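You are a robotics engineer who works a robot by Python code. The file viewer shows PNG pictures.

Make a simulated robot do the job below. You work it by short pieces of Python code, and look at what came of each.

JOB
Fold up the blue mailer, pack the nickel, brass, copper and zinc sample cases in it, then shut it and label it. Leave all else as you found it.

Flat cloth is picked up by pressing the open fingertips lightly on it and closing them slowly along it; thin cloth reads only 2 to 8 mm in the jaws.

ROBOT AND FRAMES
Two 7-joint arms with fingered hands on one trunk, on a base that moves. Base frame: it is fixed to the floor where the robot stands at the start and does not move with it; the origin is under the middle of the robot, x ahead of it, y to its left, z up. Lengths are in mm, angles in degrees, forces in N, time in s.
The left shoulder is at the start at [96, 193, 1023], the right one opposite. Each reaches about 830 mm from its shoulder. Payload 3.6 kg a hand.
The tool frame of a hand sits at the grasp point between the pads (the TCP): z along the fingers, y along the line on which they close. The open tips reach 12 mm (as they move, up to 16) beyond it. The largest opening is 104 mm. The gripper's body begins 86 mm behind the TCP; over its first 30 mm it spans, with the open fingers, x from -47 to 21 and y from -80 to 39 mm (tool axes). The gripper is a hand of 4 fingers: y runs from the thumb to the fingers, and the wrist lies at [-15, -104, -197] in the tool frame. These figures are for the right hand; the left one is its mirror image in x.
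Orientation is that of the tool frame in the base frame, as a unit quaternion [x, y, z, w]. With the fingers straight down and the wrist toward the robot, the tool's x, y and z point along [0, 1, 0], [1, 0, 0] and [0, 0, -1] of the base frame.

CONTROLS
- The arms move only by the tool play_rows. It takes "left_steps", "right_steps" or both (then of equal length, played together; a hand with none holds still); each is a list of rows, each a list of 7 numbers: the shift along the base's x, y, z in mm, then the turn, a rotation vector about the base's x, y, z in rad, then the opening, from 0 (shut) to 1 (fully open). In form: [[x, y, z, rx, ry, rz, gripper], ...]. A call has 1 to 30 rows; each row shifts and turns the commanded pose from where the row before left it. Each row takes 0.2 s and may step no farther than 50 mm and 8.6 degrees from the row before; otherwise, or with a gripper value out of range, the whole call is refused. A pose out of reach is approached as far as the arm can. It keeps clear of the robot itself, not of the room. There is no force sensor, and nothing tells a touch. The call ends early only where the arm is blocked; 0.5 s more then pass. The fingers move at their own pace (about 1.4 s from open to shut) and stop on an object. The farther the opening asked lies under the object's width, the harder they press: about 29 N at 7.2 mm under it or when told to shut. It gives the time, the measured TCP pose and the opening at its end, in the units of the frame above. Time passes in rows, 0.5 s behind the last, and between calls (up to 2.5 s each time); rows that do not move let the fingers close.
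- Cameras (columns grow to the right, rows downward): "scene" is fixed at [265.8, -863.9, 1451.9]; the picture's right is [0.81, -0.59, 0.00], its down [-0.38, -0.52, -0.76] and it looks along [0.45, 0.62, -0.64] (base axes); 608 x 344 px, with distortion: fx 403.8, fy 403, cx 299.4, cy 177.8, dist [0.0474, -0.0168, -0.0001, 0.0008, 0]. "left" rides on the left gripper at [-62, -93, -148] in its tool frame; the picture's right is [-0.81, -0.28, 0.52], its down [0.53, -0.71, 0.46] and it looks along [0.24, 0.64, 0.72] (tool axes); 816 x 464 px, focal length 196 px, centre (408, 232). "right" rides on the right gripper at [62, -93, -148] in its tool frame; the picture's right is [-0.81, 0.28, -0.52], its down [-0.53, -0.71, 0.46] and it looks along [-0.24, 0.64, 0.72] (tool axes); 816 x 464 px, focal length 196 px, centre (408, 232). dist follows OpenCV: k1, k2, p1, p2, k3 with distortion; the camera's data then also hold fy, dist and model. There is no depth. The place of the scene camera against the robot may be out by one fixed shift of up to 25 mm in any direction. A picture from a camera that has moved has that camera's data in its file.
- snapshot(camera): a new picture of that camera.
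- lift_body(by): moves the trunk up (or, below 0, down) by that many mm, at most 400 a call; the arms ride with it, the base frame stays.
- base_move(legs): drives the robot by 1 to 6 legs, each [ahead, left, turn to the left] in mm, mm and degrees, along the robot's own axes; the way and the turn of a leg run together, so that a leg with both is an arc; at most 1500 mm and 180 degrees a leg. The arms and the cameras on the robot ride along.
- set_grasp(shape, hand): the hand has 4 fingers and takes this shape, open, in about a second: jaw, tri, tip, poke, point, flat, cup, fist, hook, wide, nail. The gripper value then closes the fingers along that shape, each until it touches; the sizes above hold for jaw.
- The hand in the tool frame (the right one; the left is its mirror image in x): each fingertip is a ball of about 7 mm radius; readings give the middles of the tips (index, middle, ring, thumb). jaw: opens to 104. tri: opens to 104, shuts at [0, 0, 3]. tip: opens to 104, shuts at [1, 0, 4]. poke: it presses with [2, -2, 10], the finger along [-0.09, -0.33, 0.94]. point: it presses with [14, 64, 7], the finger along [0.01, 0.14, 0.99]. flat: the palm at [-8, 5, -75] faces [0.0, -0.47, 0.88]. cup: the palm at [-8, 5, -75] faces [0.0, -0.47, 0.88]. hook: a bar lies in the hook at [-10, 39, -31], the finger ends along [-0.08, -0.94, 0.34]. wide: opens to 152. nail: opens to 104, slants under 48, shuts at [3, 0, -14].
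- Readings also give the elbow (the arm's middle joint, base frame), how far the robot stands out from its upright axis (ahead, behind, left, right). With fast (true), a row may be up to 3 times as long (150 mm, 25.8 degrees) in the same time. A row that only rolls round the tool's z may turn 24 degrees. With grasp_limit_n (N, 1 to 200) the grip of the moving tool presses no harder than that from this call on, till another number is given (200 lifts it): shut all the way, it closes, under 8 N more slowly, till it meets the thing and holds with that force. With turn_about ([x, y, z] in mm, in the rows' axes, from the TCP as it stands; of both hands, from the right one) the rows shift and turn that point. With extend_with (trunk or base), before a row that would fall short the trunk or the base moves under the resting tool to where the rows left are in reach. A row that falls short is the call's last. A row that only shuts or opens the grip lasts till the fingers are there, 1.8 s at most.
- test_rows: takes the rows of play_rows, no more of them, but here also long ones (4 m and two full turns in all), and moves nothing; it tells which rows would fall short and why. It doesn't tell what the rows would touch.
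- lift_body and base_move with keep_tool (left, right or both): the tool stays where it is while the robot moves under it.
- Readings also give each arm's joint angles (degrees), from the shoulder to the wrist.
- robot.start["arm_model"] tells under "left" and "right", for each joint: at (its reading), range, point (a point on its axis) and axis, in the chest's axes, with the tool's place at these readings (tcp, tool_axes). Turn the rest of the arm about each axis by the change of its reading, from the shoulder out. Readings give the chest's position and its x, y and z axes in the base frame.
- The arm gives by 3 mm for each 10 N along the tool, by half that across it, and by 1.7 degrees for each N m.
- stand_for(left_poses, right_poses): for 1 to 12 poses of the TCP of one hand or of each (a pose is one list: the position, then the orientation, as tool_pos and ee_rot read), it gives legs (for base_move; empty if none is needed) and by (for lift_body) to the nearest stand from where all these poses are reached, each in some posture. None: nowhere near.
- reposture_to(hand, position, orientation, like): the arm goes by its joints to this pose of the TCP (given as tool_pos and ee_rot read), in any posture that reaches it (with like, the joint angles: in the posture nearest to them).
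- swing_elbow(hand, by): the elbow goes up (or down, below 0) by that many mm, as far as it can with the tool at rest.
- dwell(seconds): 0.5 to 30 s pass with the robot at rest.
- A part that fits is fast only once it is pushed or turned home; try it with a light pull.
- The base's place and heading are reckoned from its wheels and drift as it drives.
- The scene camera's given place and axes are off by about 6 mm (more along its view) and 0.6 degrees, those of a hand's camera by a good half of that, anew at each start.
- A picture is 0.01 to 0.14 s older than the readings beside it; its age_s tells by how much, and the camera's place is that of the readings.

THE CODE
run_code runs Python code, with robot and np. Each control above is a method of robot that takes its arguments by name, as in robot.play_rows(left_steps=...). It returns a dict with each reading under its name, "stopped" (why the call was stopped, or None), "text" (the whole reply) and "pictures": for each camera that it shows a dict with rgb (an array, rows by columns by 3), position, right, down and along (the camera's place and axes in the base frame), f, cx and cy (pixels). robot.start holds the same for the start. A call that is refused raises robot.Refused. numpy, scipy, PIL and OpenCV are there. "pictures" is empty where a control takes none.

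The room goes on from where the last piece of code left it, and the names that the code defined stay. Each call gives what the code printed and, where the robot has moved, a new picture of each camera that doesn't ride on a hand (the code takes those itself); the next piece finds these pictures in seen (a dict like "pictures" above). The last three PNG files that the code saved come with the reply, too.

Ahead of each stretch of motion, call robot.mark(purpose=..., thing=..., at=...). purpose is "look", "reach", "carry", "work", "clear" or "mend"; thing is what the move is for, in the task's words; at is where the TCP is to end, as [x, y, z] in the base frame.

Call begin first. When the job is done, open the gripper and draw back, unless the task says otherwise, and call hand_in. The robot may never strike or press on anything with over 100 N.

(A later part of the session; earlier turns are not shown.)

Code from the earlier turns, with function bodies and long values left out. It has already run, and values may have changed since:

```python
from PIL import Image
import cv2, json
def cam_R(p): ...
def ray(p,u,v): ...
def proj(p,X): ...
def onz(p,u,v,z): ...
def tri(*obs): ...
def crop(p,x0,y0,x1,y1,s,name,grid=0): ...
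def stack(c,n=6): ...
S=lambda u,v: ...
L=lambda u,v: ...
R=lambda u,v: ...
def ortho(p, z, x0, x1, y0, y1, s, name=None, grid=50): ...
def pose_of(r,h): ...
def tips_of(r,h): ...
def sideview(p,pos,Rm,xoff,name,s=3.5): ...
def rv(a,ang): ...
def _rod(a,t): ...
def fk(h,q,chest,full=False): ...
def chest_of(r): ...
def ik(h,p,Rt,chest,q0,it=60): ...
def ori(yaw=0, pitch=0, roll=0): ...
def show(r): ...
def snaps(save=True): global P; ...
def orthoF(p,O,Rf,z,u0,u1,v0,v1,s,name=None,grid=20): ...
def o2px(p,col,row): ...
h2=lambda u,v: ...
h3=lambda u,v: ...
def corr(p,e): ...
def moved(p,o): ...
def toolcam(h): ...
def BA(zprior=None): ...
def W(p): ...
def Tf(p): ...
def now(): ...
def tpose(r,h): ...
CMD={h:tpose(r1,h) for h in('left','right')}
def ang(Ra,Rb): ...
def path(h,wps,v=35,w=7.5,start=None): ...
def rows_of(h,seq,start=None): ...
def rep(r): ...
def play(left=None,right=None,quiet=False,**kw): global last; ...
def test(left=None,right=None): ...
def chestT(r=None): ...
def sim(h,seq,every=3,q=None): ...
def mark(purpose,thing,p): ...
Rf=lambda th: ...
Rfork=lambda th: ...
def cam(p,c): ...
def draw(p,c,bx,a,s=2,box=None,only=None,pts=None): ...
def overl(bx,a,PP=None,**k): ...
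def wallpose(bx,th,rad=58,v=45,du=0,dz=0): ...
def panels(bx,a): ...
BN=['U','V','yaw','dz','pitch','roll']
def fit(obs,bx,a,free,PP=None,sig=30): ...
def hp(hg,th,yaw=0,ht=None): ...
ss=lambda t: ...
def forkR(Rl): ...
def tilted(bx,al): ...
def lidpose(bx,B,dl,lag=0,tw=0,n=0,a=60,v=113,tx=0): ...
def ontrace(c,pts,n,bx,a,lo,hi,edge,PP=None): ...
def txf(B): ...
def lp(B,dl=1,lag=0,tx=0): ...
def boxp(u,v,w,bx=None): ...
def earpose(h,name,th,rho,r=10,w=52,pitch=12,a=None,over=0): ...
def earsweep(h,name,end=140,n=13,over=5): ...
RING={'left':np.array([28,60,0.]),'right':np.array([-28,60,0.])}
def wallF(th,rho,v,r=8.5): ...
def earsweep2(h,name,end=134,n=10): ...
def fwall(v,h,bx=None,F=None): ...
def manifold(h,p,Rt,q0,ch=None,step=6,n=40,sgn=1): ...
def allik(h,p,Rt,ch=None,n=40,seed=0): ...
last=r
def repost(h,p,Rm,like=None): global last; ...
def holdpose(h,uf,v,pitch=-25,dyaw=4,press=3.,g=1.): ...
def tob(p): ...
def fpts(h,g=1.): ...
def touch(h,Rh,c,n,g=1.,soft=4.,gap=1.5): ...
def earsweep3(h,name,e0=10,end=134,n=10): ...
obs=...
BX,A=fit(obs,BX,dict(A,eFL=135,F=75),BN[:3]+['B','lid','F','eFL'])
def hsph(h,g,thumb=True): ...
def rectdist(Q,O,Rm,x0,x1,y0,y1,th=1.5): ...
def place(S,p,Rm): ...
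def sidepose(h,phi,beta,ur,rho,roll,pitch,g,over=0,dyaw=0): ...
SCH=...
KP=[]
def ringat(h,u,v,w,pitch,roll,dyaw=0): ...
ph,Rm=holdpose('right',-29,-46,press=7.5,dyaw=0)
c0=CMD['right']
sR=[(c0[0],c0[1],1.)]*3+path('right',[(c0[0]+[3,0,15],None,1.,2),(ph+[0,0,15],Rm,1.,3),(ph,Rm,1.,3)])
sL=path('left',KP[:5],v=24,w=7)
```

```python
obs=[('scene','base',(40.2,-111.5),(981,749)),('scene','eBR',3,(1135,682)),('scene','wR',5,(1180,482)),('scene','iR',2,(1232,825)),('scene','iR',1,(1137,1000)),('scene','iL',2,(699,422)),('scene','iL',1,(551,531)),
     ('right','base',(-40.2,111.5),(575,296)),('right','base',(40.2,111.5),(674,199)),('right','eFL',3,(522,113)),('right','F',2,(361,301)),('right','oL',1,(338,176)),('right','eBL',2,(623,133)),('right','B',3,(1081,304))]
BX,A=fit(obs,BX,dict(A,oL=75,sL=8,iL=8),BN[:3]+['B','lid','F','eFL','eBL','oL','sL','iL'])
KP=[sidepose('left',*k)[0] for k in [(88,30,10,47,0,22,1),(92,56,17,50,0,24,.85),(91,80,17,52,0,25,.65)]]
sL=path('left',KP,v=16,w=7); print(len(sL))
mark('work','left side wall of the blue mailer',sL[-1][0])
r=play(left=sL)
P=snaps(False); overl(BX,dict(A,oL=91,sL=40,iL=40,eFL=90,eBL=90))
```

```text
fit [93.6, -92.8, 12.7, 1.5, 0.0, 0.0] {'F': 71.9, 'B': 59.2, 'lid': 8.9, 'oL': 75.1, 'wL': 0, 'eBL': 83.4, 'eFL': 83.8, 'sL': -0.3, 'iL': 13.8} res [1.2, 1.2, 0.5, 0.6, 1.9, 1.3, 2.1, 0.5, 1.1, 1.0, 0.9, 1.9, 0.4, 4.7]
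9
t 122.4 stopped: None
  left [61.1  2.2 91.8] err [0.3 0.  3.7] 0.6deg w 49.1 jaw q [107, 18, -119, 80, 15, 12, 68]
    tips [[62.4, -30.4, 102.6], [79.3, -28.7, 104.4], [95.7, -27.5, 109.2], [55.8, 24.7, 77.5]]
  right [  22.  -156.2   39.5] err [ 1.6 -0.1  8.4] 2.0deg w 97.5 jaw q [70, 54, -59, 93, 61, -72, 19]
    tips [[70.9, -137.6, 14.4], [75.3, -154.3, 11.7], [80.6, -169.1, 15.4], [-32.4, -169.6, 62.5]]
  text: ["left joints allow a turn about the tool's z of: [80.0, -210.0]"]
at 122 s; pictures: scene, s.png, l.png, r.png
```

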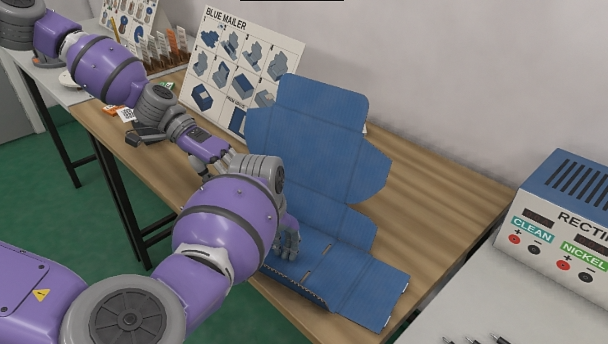

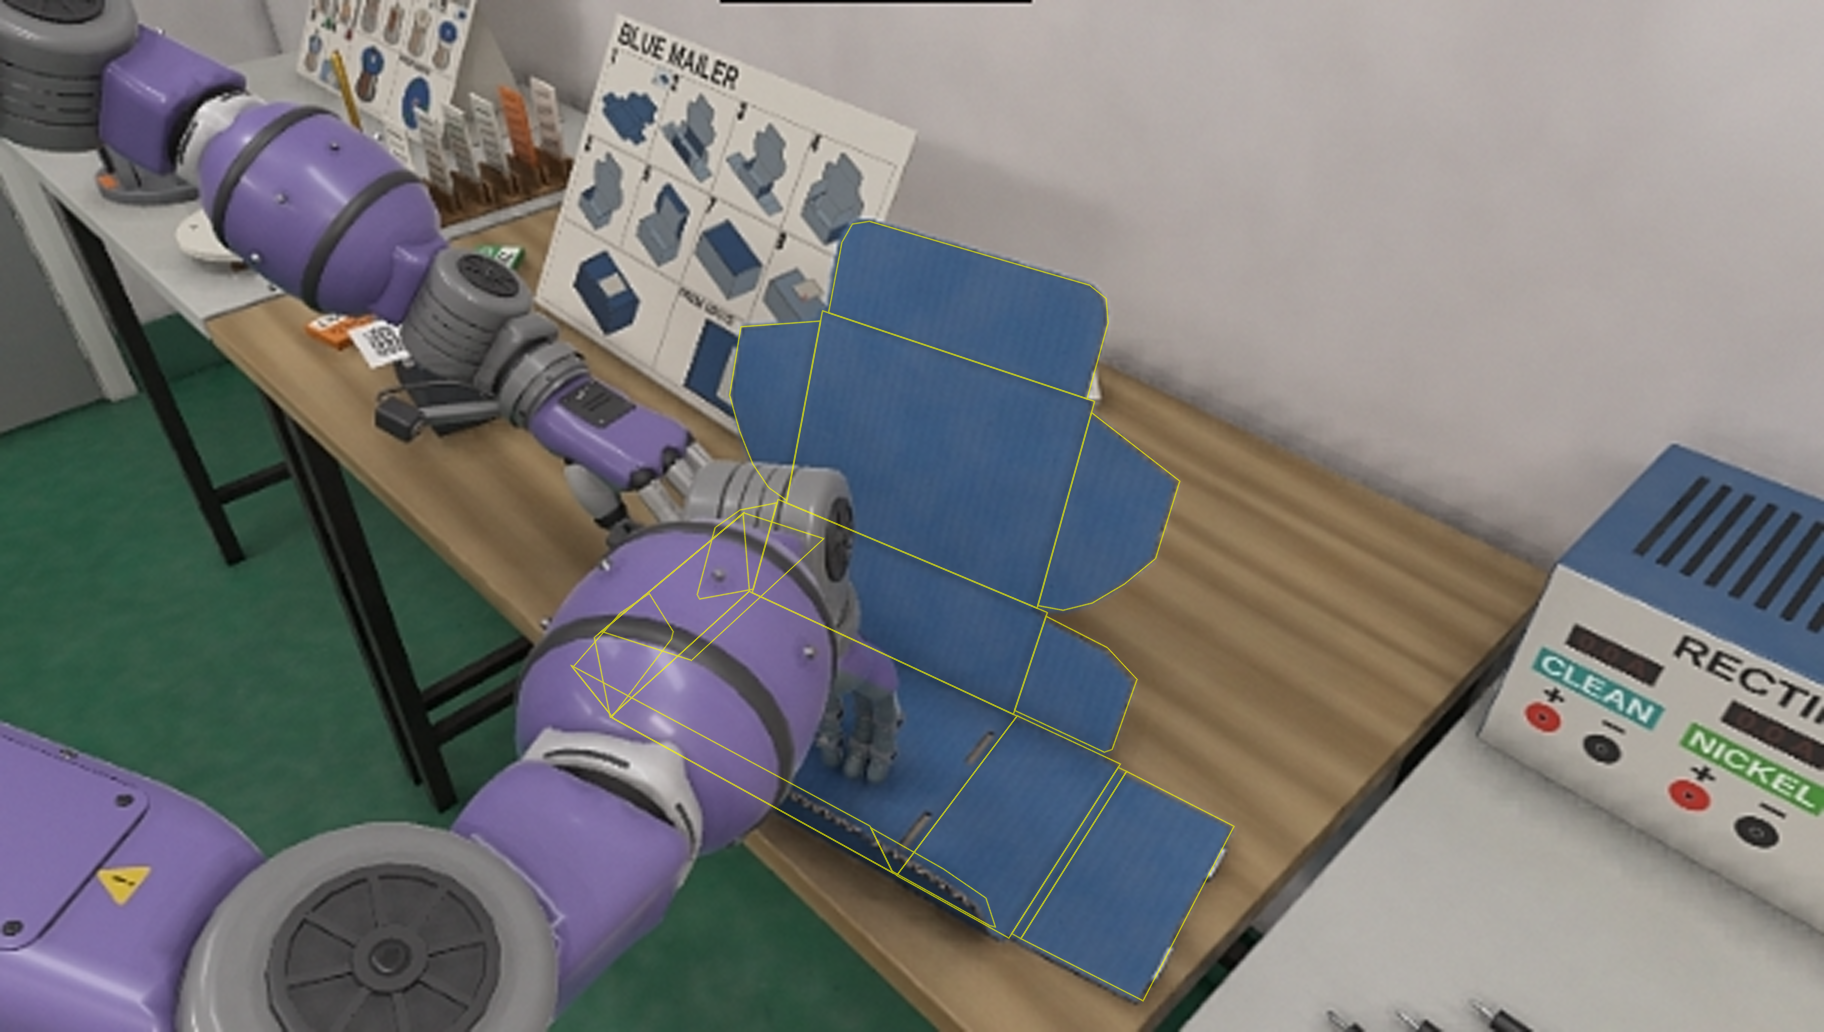

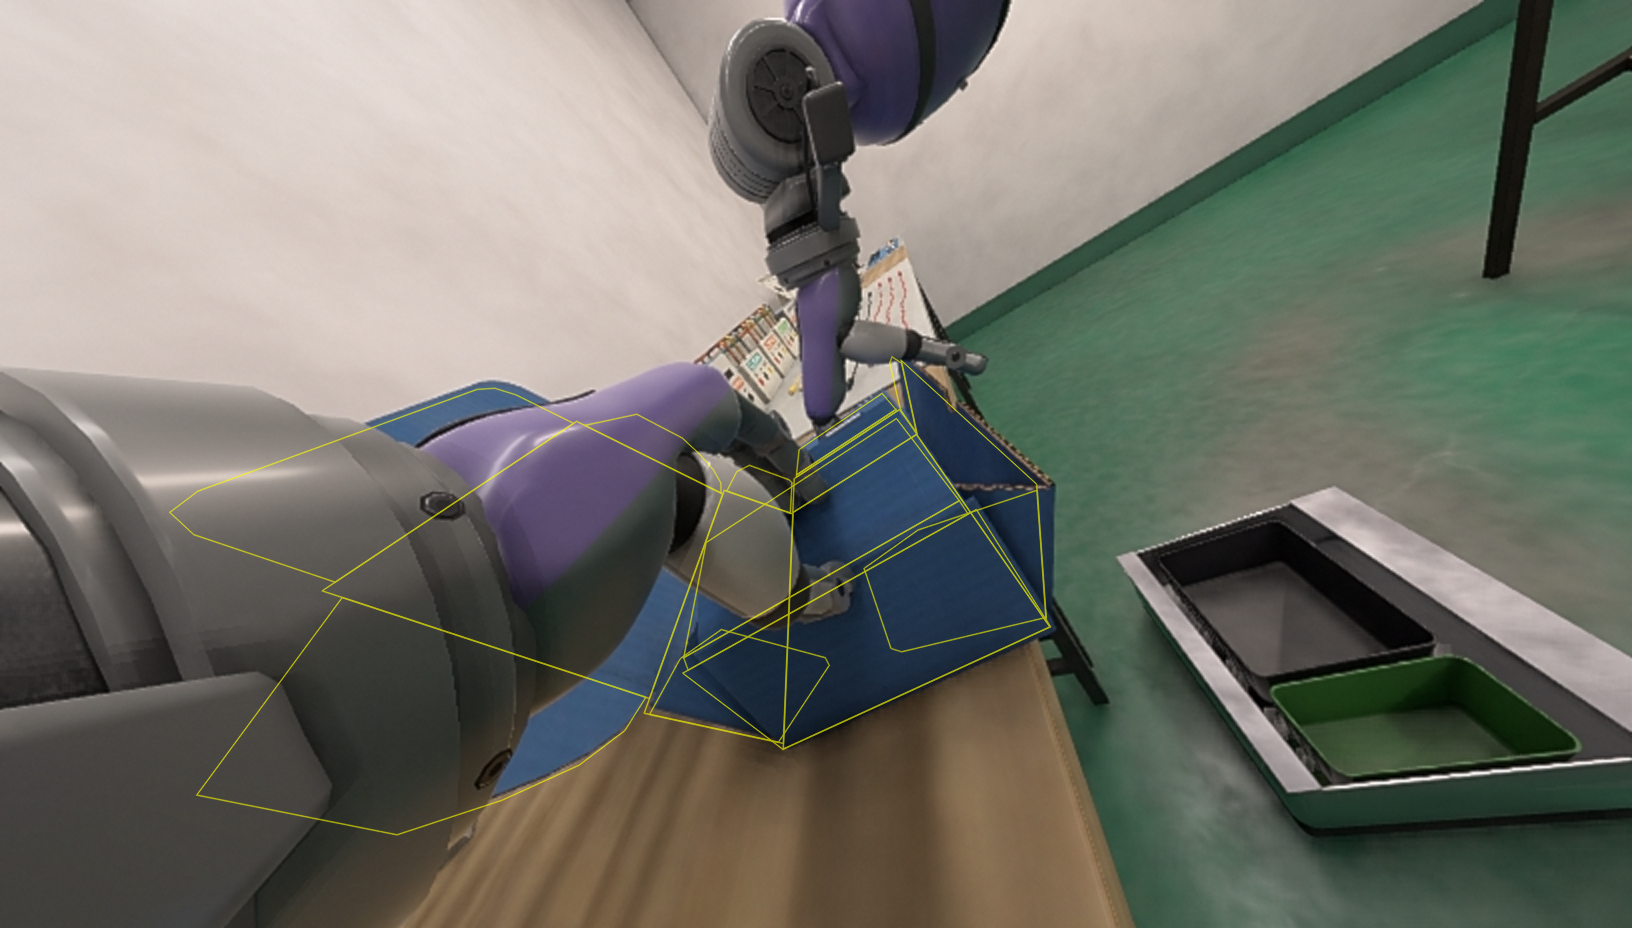

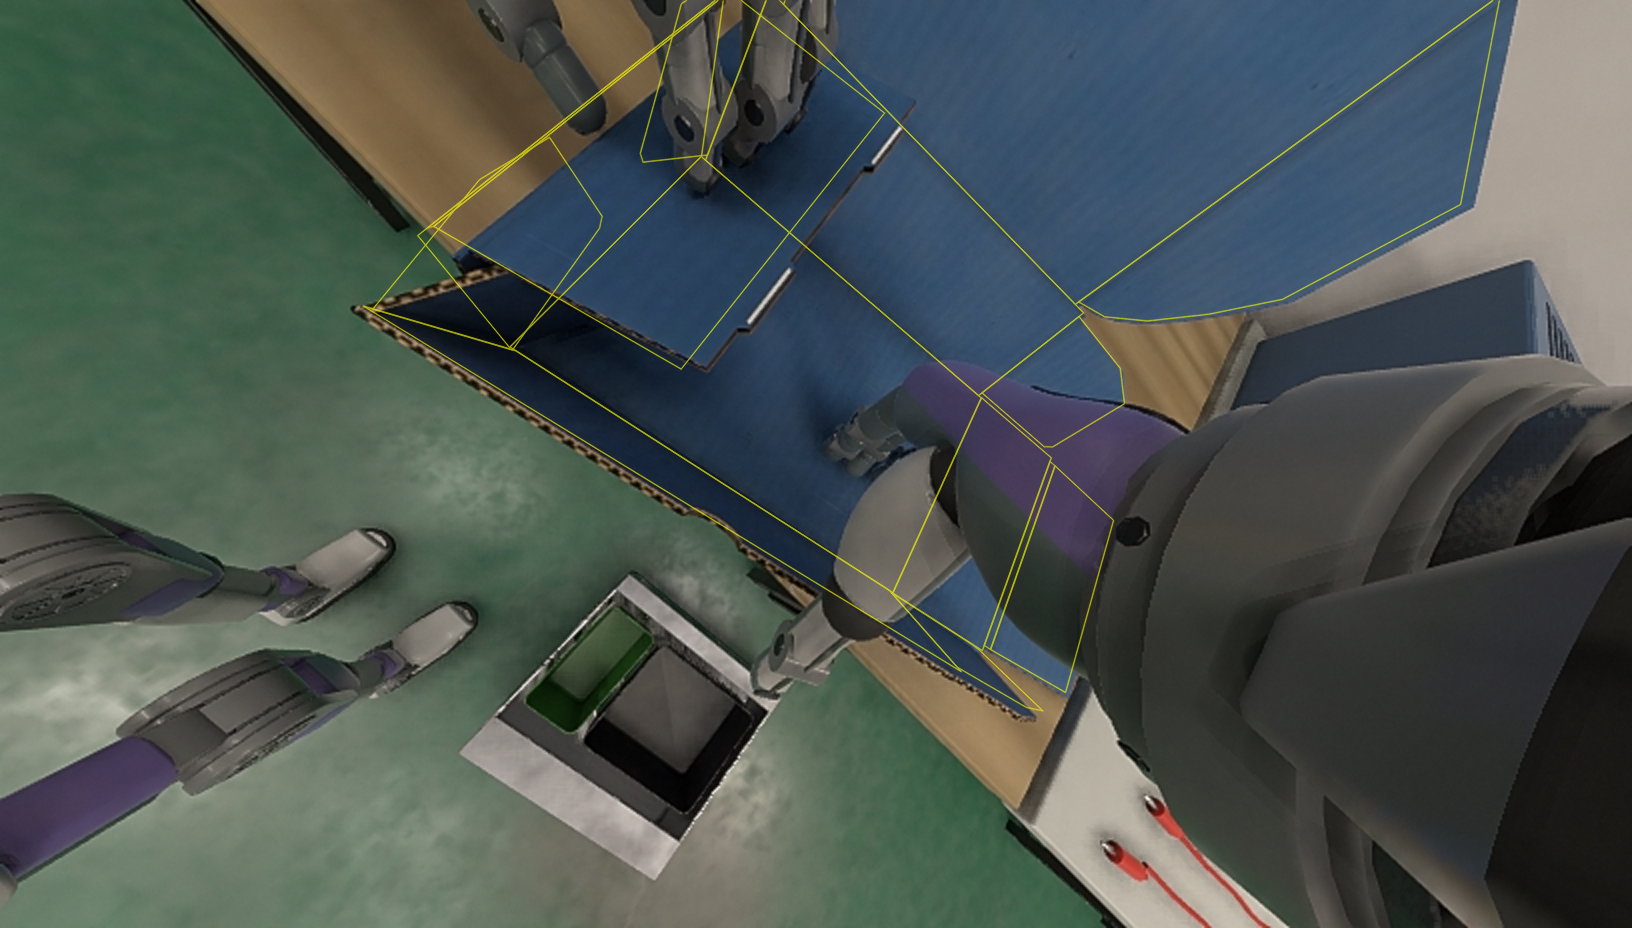

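```python
obs=[('scene','base',(40.2,-111.5),(981,748)),('scene','eBR',3,(1135,680)),('scene','wR',5,(1178,481)),('scene','iR',2,(1230,825)),('scene','iR',1,(1137,1000)),('scene','wL',5,(740,326)),
     ('right','iL',1,(709,371)),('right','iL',2,(914,102)),('right','F',2,(355,308)),('right','oL',1,(456,259)),('right','B',3,(1083,305)),('left','oL',1,(975,497)),('left','F',2,(1053,485)),('left','oL',3,(783,748)),('left','oL',0,(1052,629)),('left','B',2,(648,711))]
b,a=fit(obs,BX,dict(A,oL=100,sL=30,iL=35),BN[:3]+['B','lid','F','oL','sL','iL'])
print(tob(Tf(tips_of(last,'left'))).round(1))
crop(P['left'],300,170,560,400,5,'l.png'); crop(P['right'],160,0,480,220,5,'r.png')
Image.fromarray(draw(P['left'],'left',b,dict(a,eFL=115,eBL=110),4)[680:1600,1200:2240]).save('s.png')
```

```text
fit [93.2, -91.7, 12.6, 1.5, 0.0, 0.0] {'F': 70.2, 'B': 61.2, 'lid': 5.8, 'oL': 99.3, 'wL': 0, 'eBL': 83.4, 'eFL': 83.8, 'sL': 41.6, 'iL': 20.3} res [0.7, 0.3, 0.2, 0.7, 0.9, 0.2, 1.0, 0.1, 0.9, 1.1, 4.3, 4.0, 4.6, 1.5, 0.4, 2.0]
[[-16.6  67.8 102.6]
 [  0.2  65.7 104.4]
 [ 16.5  63.2 109.2]
 [-11.  122.9  77.5]]
at 122 s; pictures: l.png, r.png, s.png
```

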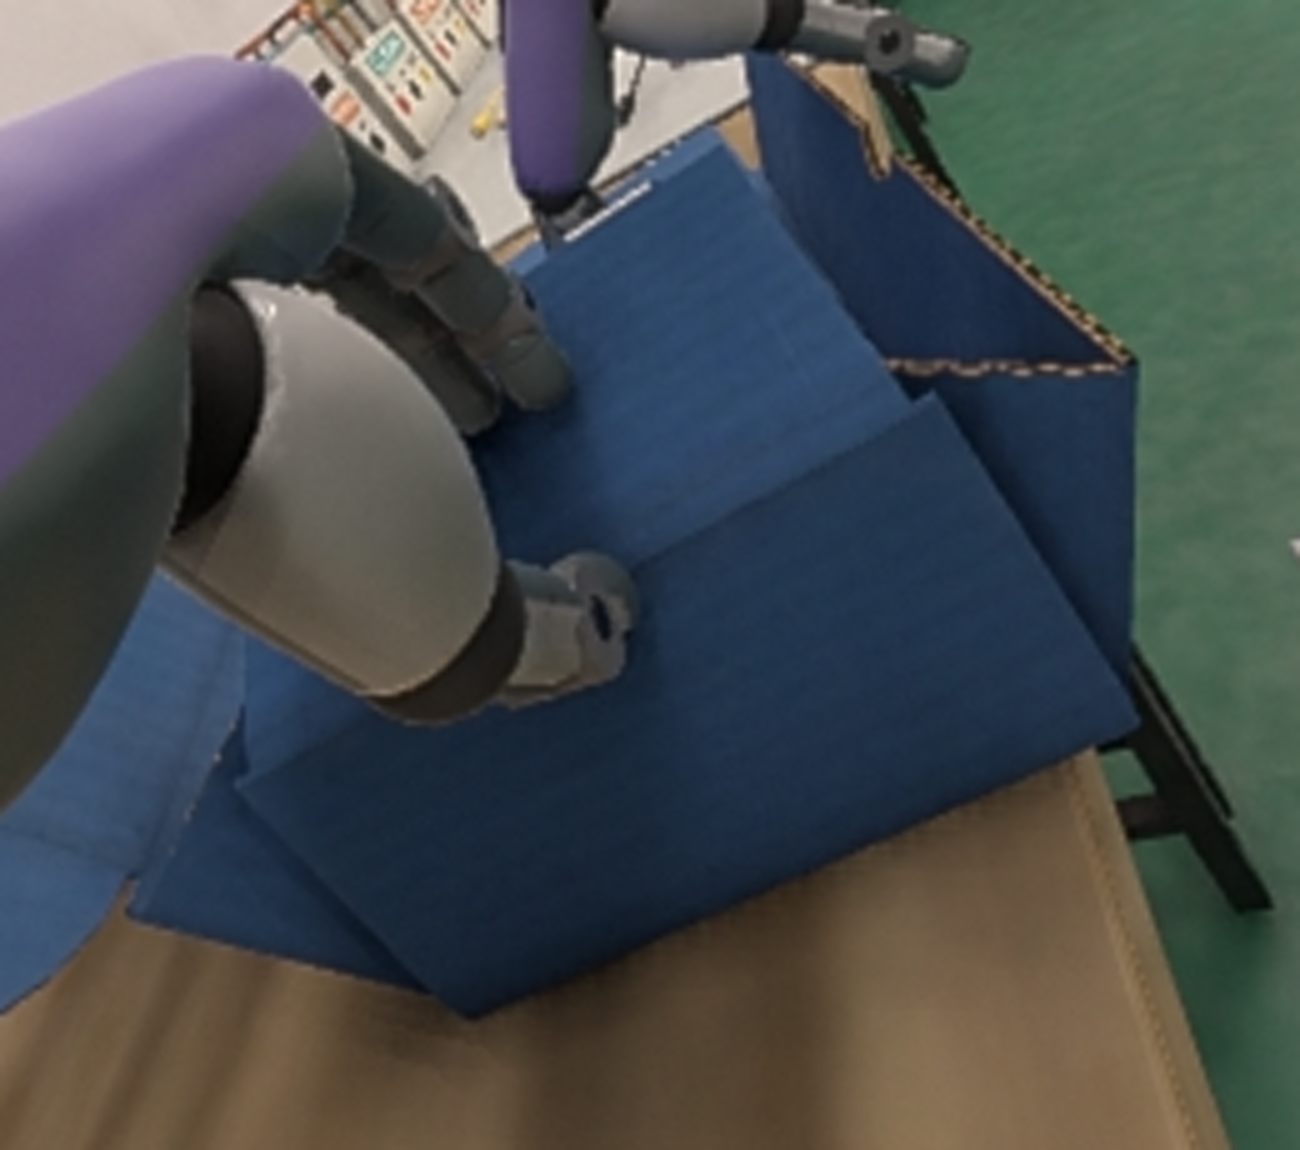

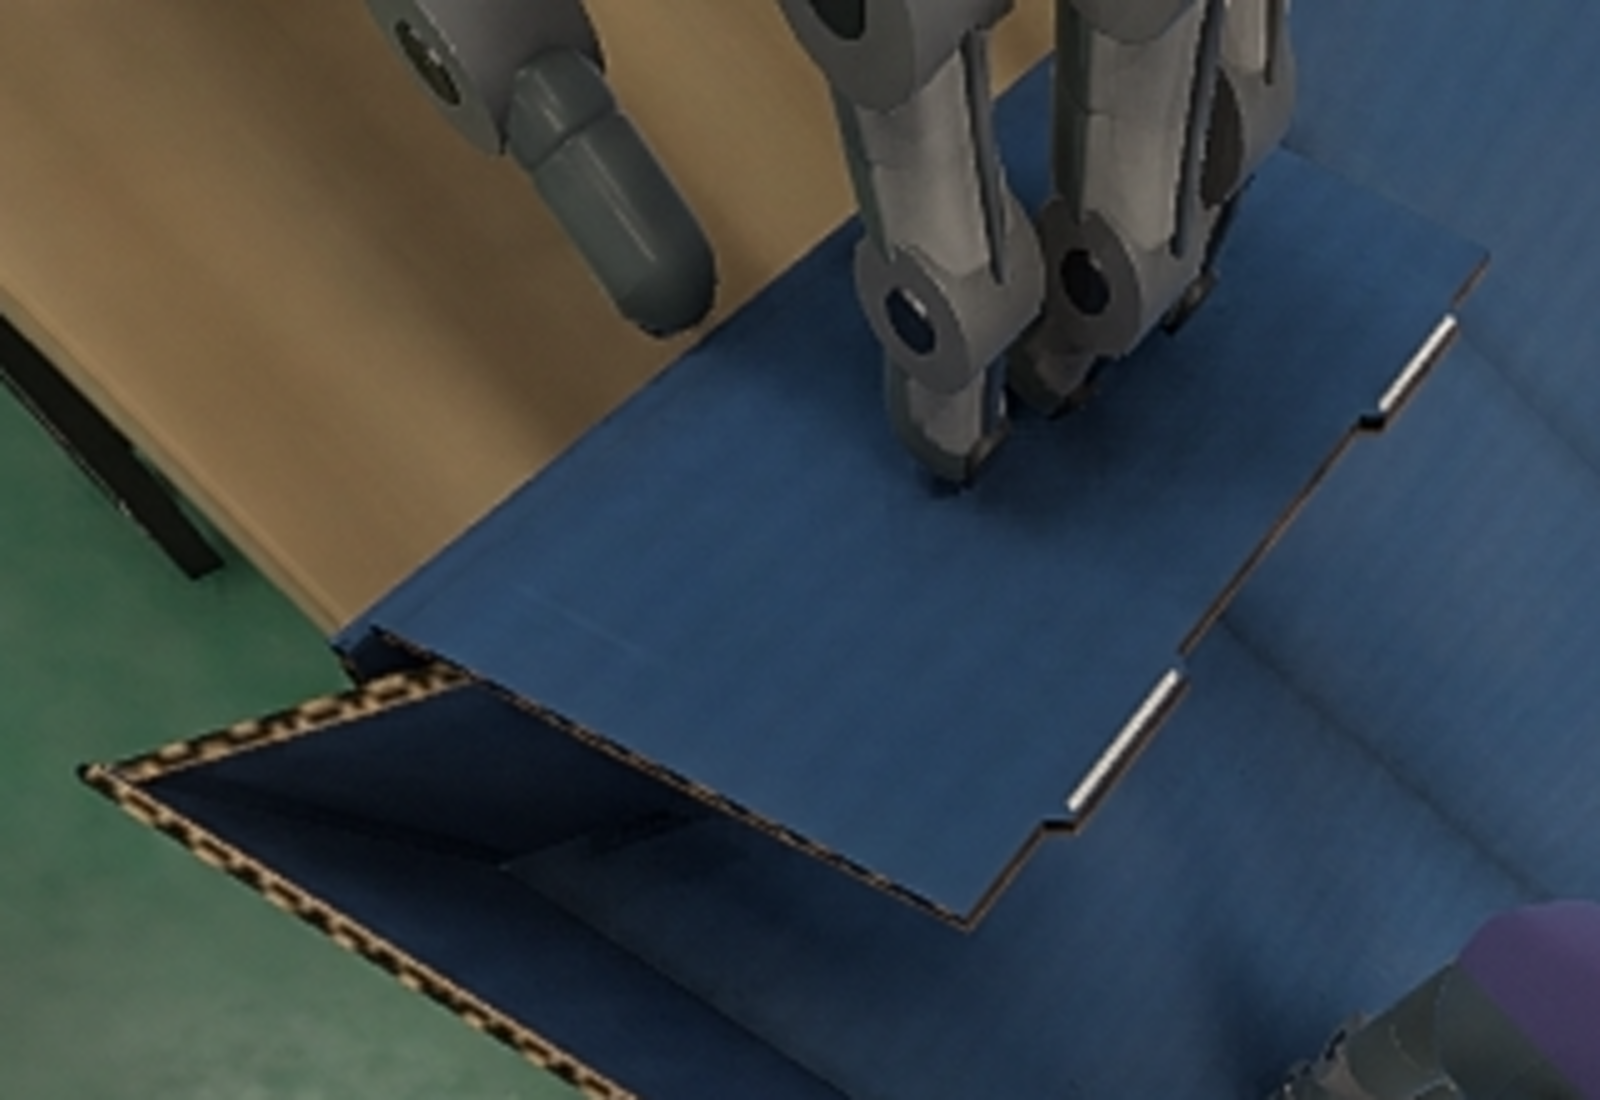

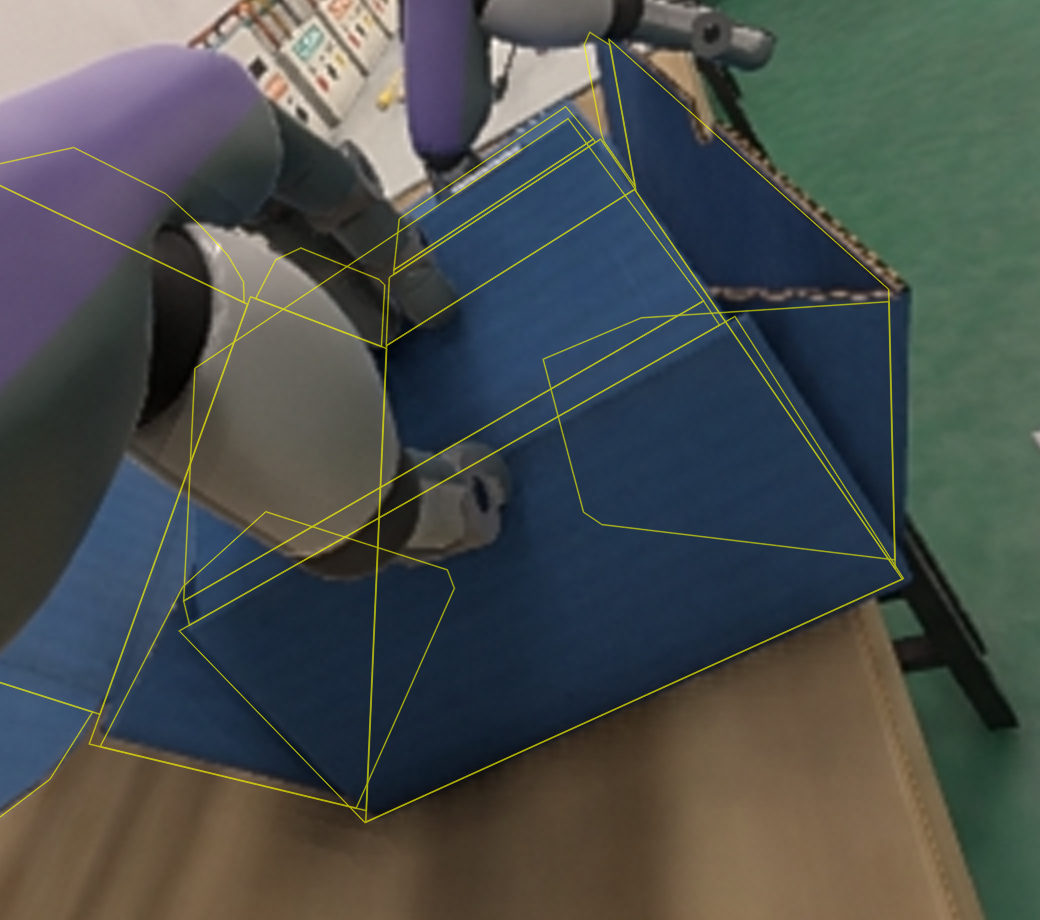

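```python
BX,A=b,dict(a,eFL=110,eBL=108)
def jawpose(h,ft,tt,u=-11,dyaw=0):
    """fingertips at (|v|,z)=ft, thumb tip at tt"""
    sv=1 if h=='left' else -1; ft=np.array(ft,float); tt=np.array(tt,float); d=ft-tt
    g=(np.hypot(*d)-15.5)/103.5; pitch=np.degrees(np.arctan2(d[1],-d[0]))+0.6
    Rh=ori(BX[2]-90*sv+dyaw,pitch); c=(ft+tt)/2
    return boxp(u,sv*c[0],c[1])-Rh@[0,0,3],Rh,float(np.clip(g,0,1))
K1=jawpose('left',(72,91),(127.5,61)); K2=jawpose('left',(71,79),(127.5,54))
print(K1[2],K2[2],ang(K1[1],CMD['left'][1]))
sL=path('left',[(*K1,4),(*K2,3)])
mark('work','left side wall of the blue mailer',sL[-1][0])
r=play(left=sL)
print(tob(Tf(tips_of(last,'left'))).round(1))
P=snaps(False); overl(BX,dict(A,oL=90,sL=50,iL=55,eFL=90,eBL=90))
```

```text
0.4597992515404761 0.447187416218128 3.9963459367408847
t 124.3 stopped: None
  left [59.9  4.1 83.9] err [-0.7  0.2 14.7] 2.4deg w 49.4 jaw q [104, 19, -117, 79, 14, 12, 65]
    tips [[59.4, -26.2, 94.6], [77.5, -23.0, 95.8], [92.5, -16.3, 98.3], [54.2, 30.1, 67.1]]
  right [  21.2 -155.1   38.7] err [0.8 1.  7.6] 1.8deg w 97.5 jaw q [70, 54, -60, 92, 61, -72, 19]
    tips [[70.1, -136.6, 13.4], [75.3, -152.5, 10.8], [79.8, -168.2, 14.5], [-33.1, -168.2, 61.9]]
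  text: ["left joints allow a turn about the tool's z of: [70.0, -200.0]"]
[[-18.8  71.3  94.6]
 [ -0.4  70.5  95.8]
 [ 15.7  73.8  98.3]
 [-11.6 127.4  67.1]]
at 124 s; pictures: scene, s.png, l.png, r.png
```

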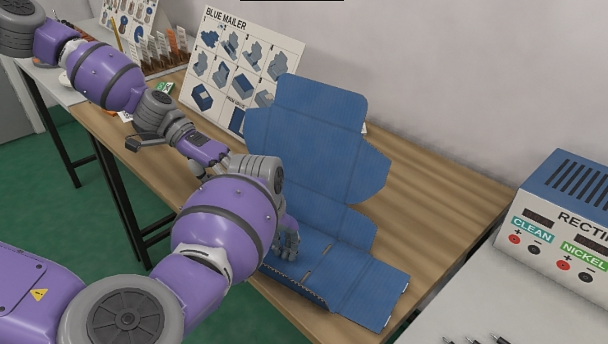

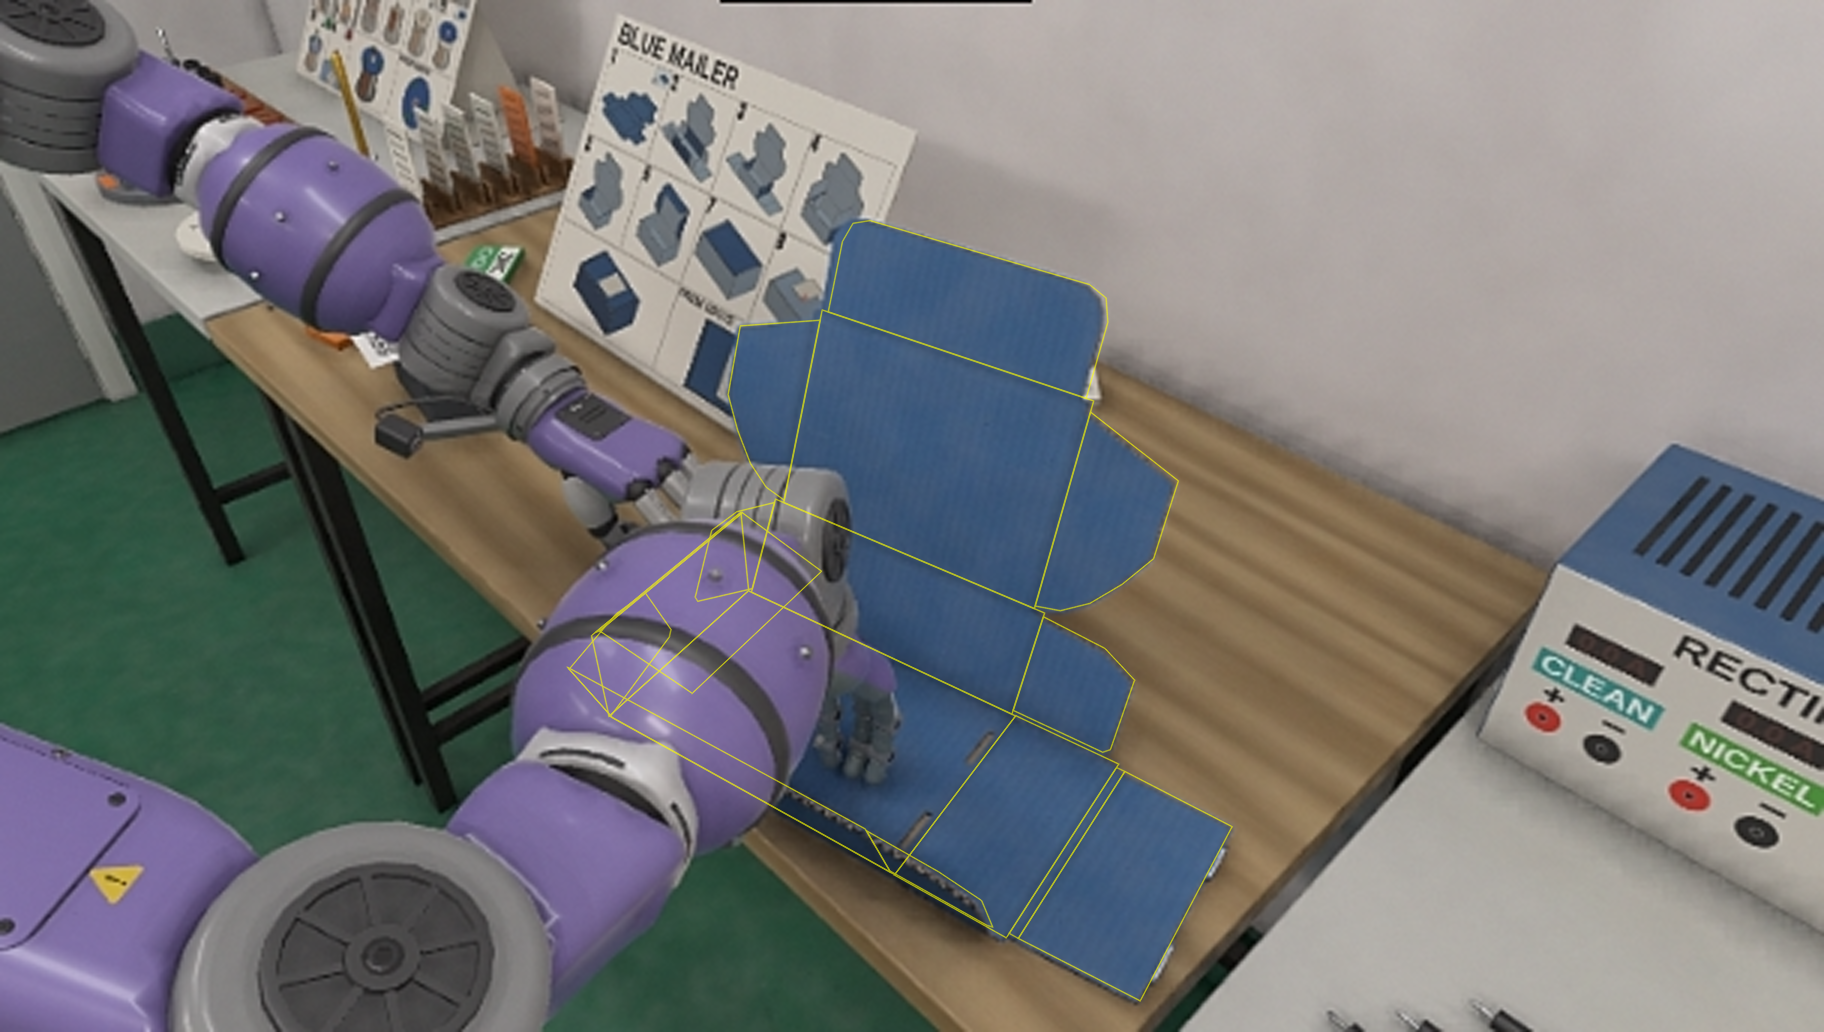

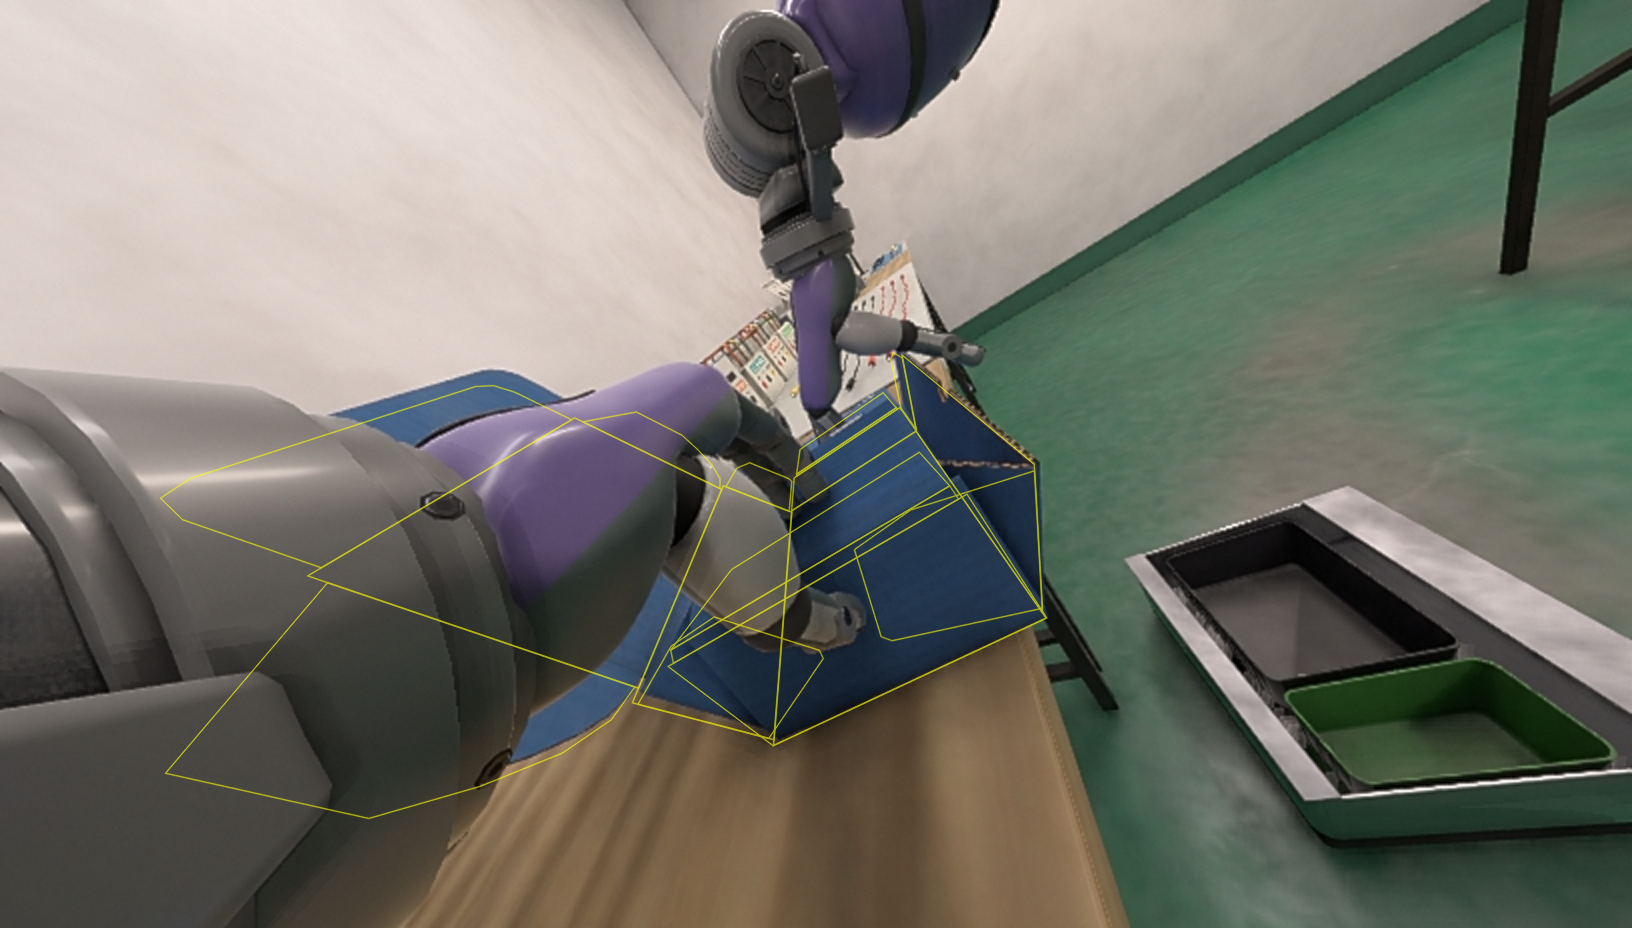

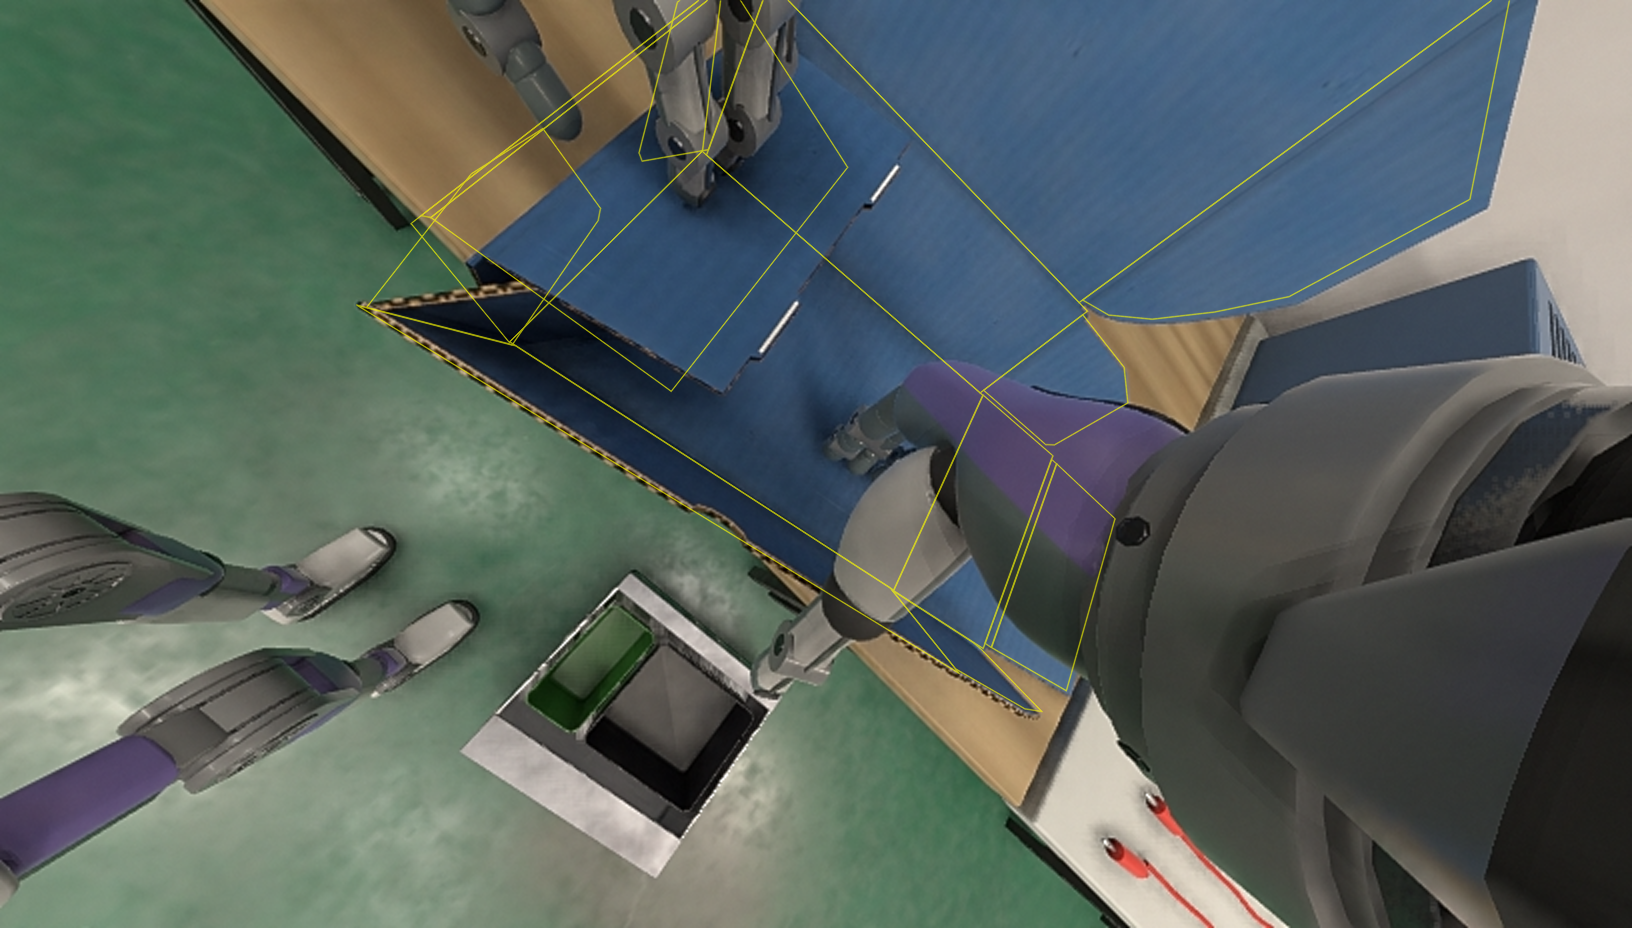

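```python
sL=path('left',[(CMD['left'][0]+[0,0,8],None,None,2)])
mark('work','left side wall of the blue mailer',sL[-1][0]); r=play(left=sL)
P=snaps(False)
def hsph(h,g):
    sx=1 if h=='right' else -1; out=[]
    K=np.array([28,-83.]); Pi=np.array([36,-37.])*(1-g)+np.array([62,-51.])*g; Di=np.array([24,-11.])*(1-g)+np.array([66,-18.])*g; T=np.array([7.5+51.5*g,3.5])
    for x,dz in((6,0),(-11,.5),(-28,-3.5)):
        for a_,b_,r0,r1 in((K,Pi,10,9),(Pi,Di,9,8),(Di,T,8,7)):
            for t in np.linspace(0,1,6): q=a_+(b_-a_)*t; out.append([x*sx,q[0],q[1]+dz,r0+(r1-r0)*t])
    nf=len(out)
    Tb=np.array([-14,-92.]); Ti=np.array([-24-26*g,-18.]); Tt=np.array([-8-52*g,2.5])
    for t in np.linspace(0,1,10): q=Tb+(Ti-Tb)*t; out.append([7*(1-t)*sx,q[0],q[1],np.interp(t,[0,.4,.6,.7,1],[15,15,11,8.5,8.5])])
    for t in np.linspace(.25,1,4): q=Ti+(Tt-Ti)*t; out.append([0,q[0],q[1],7.3])
    return np.array(out),nf
def hbody(h):
    sx=1 if h=='right' else -1; out=[]; K=np.array([24,-87.]); Wr=np.array([-104,-197.])
    for t in np.linspace(0,.55,8):
        q=K+(Wr-K)*t
        for x in(8,-11,-31): out.append([x*sx,q[0],q[1],13+12*t])
    for t in(.68,.8,1.): q=K+(Wr-K)*t; out.append([-15*sx,q[0],q[1],42])
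    out.append([62*sx,-93,-153,22]); out.append([35*sx,-88,-165,10])
    return np.array(out)
def hall(h,p,Rm,g): return place(np.vstack([hsph(h,g)[0],hbody(h)]),p,Rm)
def hgap(Qa,Qb): return (np.linalg.norm(Qa[:,None,:3]-Qb[None,:,:3],axis=2)-Qa[:,None,3]-Qb[None,:,3]).min()
from matplotlib.path import Path as MP
def pgaps(Q,bx,a,names=None):
    pl,fr=panels(bx,a); out={}
    for n in names or pl:
        O,Rm=fr[n]; L=(Q[:,:3]-O)@Rm; V_=((pl[n]-O)@Rm)[:,:2]; ins=MP(V_).contains_points(L[:,:2]); d2=np.full(len(L),1e9)
        for i in range(len(V_)):
            a_,b_=V_[i],V_[(i+1)%len(V_)]; t=np.clip((L[:,:2]-a_)@(b_-a_)/((b_-a_)@(b_-a_)),0,1); d2=np.minimum(d2,np.linalg.norm(L[:,:2]-a_-t[:,None]*(b_-a_),axis=1))
        d2[ins]=0; out[n]=float((np.hypot(d2,L[:,2])-Q[:,3]-1.5).min())
    return out
def near(Q,bx,a,lim=8): return {k:round(v,1) for k,v in pgaps(Q,bx,a).items() if v<lim}
overl(BX,dict(A,oL=103,sL=34,iL=35,eFL=125,eBL=118))
```

```text
t 125.3 stopped: None
  left [59.9  5.6 85.6] err [-0.7  1.6  8.4] 1.6deg w 45.3 jaw q [105, 19, -118, 80, 15, 12, 66]
    tips [[61.2, -22.1, 94.0], [77.5, -20.1, 95.2], [92.5, -15.1, 99.6], [54.2, 31.7, 69.2]]
  right [  22.1 -155.6   38.5] err [1.7 0.5 7.4] 1.8deg w 97.2 jaw q [70, 54, -60, 92, 61, -72, 19]
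    tips [[71.0, -137.3, 13.2], [77.7, -153.5, 12.4], [80.5, -168.9, 14.2], [-32.3, -168.7, 61.8]]
  text: ["left joints allow a turn about the tool's z of: [80.0, -210.0]"]
Traceback (most recent call last):
  File "code77", line 26, in <module>
    from matplotlib.path import Path as MP
ModuleNotFoundError: No module named 'matplotlib'
at 125 s; pictures: scene
```

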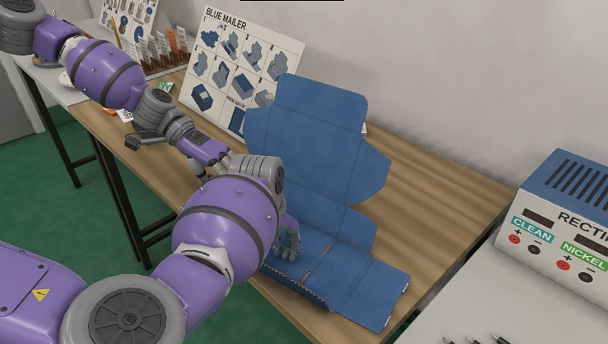

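```python
def pgaps(Q,bx,a,names=None):
    pl,fr=panels(bx,a); out={}
    for n in names or pl:
        O,Rm=fr[n]; L=(Q[:,:3]-O)@Rm; V_=((pl[n]-O)@Rm)[:,:2]; d2=np.full(len(L),1e9); cr=[]
        for i in range(len(V_)):
            a_,b_=V_[i],V_[(i+1)%len(V_)]; e=b_-a_; w=L[:,:2]-a_; t=np.clip(w@e/(e@e),0,1); d2=np.minimum(d2,np.linalg.norm(w-t[:,None]*e,axis=1)); cr.append(e[0]*w[:,1]-e[1]*w[:,0])
        cr=np.array(cr); d2[(cr>=0).all(0)|(cr<=0).all(0)]=0; out[n]=float((np.hypot(d2,L[:,2])-Q[:,3]-1.5).min())
    return out
def near(Q,bx,a,lim=8): return {k:round(v,1) for k,v in pgaps(Q,bx,a).items() if v<lim}
def drawsph(im,p,c,Q,s):
    C=cam(p,c)
    for q in Q:
        d=(q[:3]-C['position'])@C['along']
        if d>30:
            uv=proj(C,q[:3])[0]; cv2.circle(im,(int((uv[0]+.5)*s),int((uv[1]+.5)*s)),int(q[3]*C['f']/d*s),(255,0,0),1)
    return im
def cur(h): p,Rm=tpose(last,h); return p,Rm,float(np.clip(last[h+'_gripper_width']/100,0,1))
aa=dict(A,oL=103,sL=34,iL=35,eFL=125,eBL=118)
overl(BX,aa)
Image.fromarray(drawsph(draw(P['left'],'left',BX,aa,2),P['left'],'left',hall('right',*cur('right')),2)).save('l.png')
Image.fromarray(drawsph(draw(P['scene'],'scene',BX,aa,3),P['scene'],'scene',hall('left',*cur('left')),3)).save('s.png')
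print(near(hall('left',*cur('left')),BX,aa),near(hall('right',*cur('right')),BX,aa))
```

```text
{'iL': 1.0} {'base': 0.6, 'F': 2.3}
at 125 s; pictures: r.png, l.png, s.png
```

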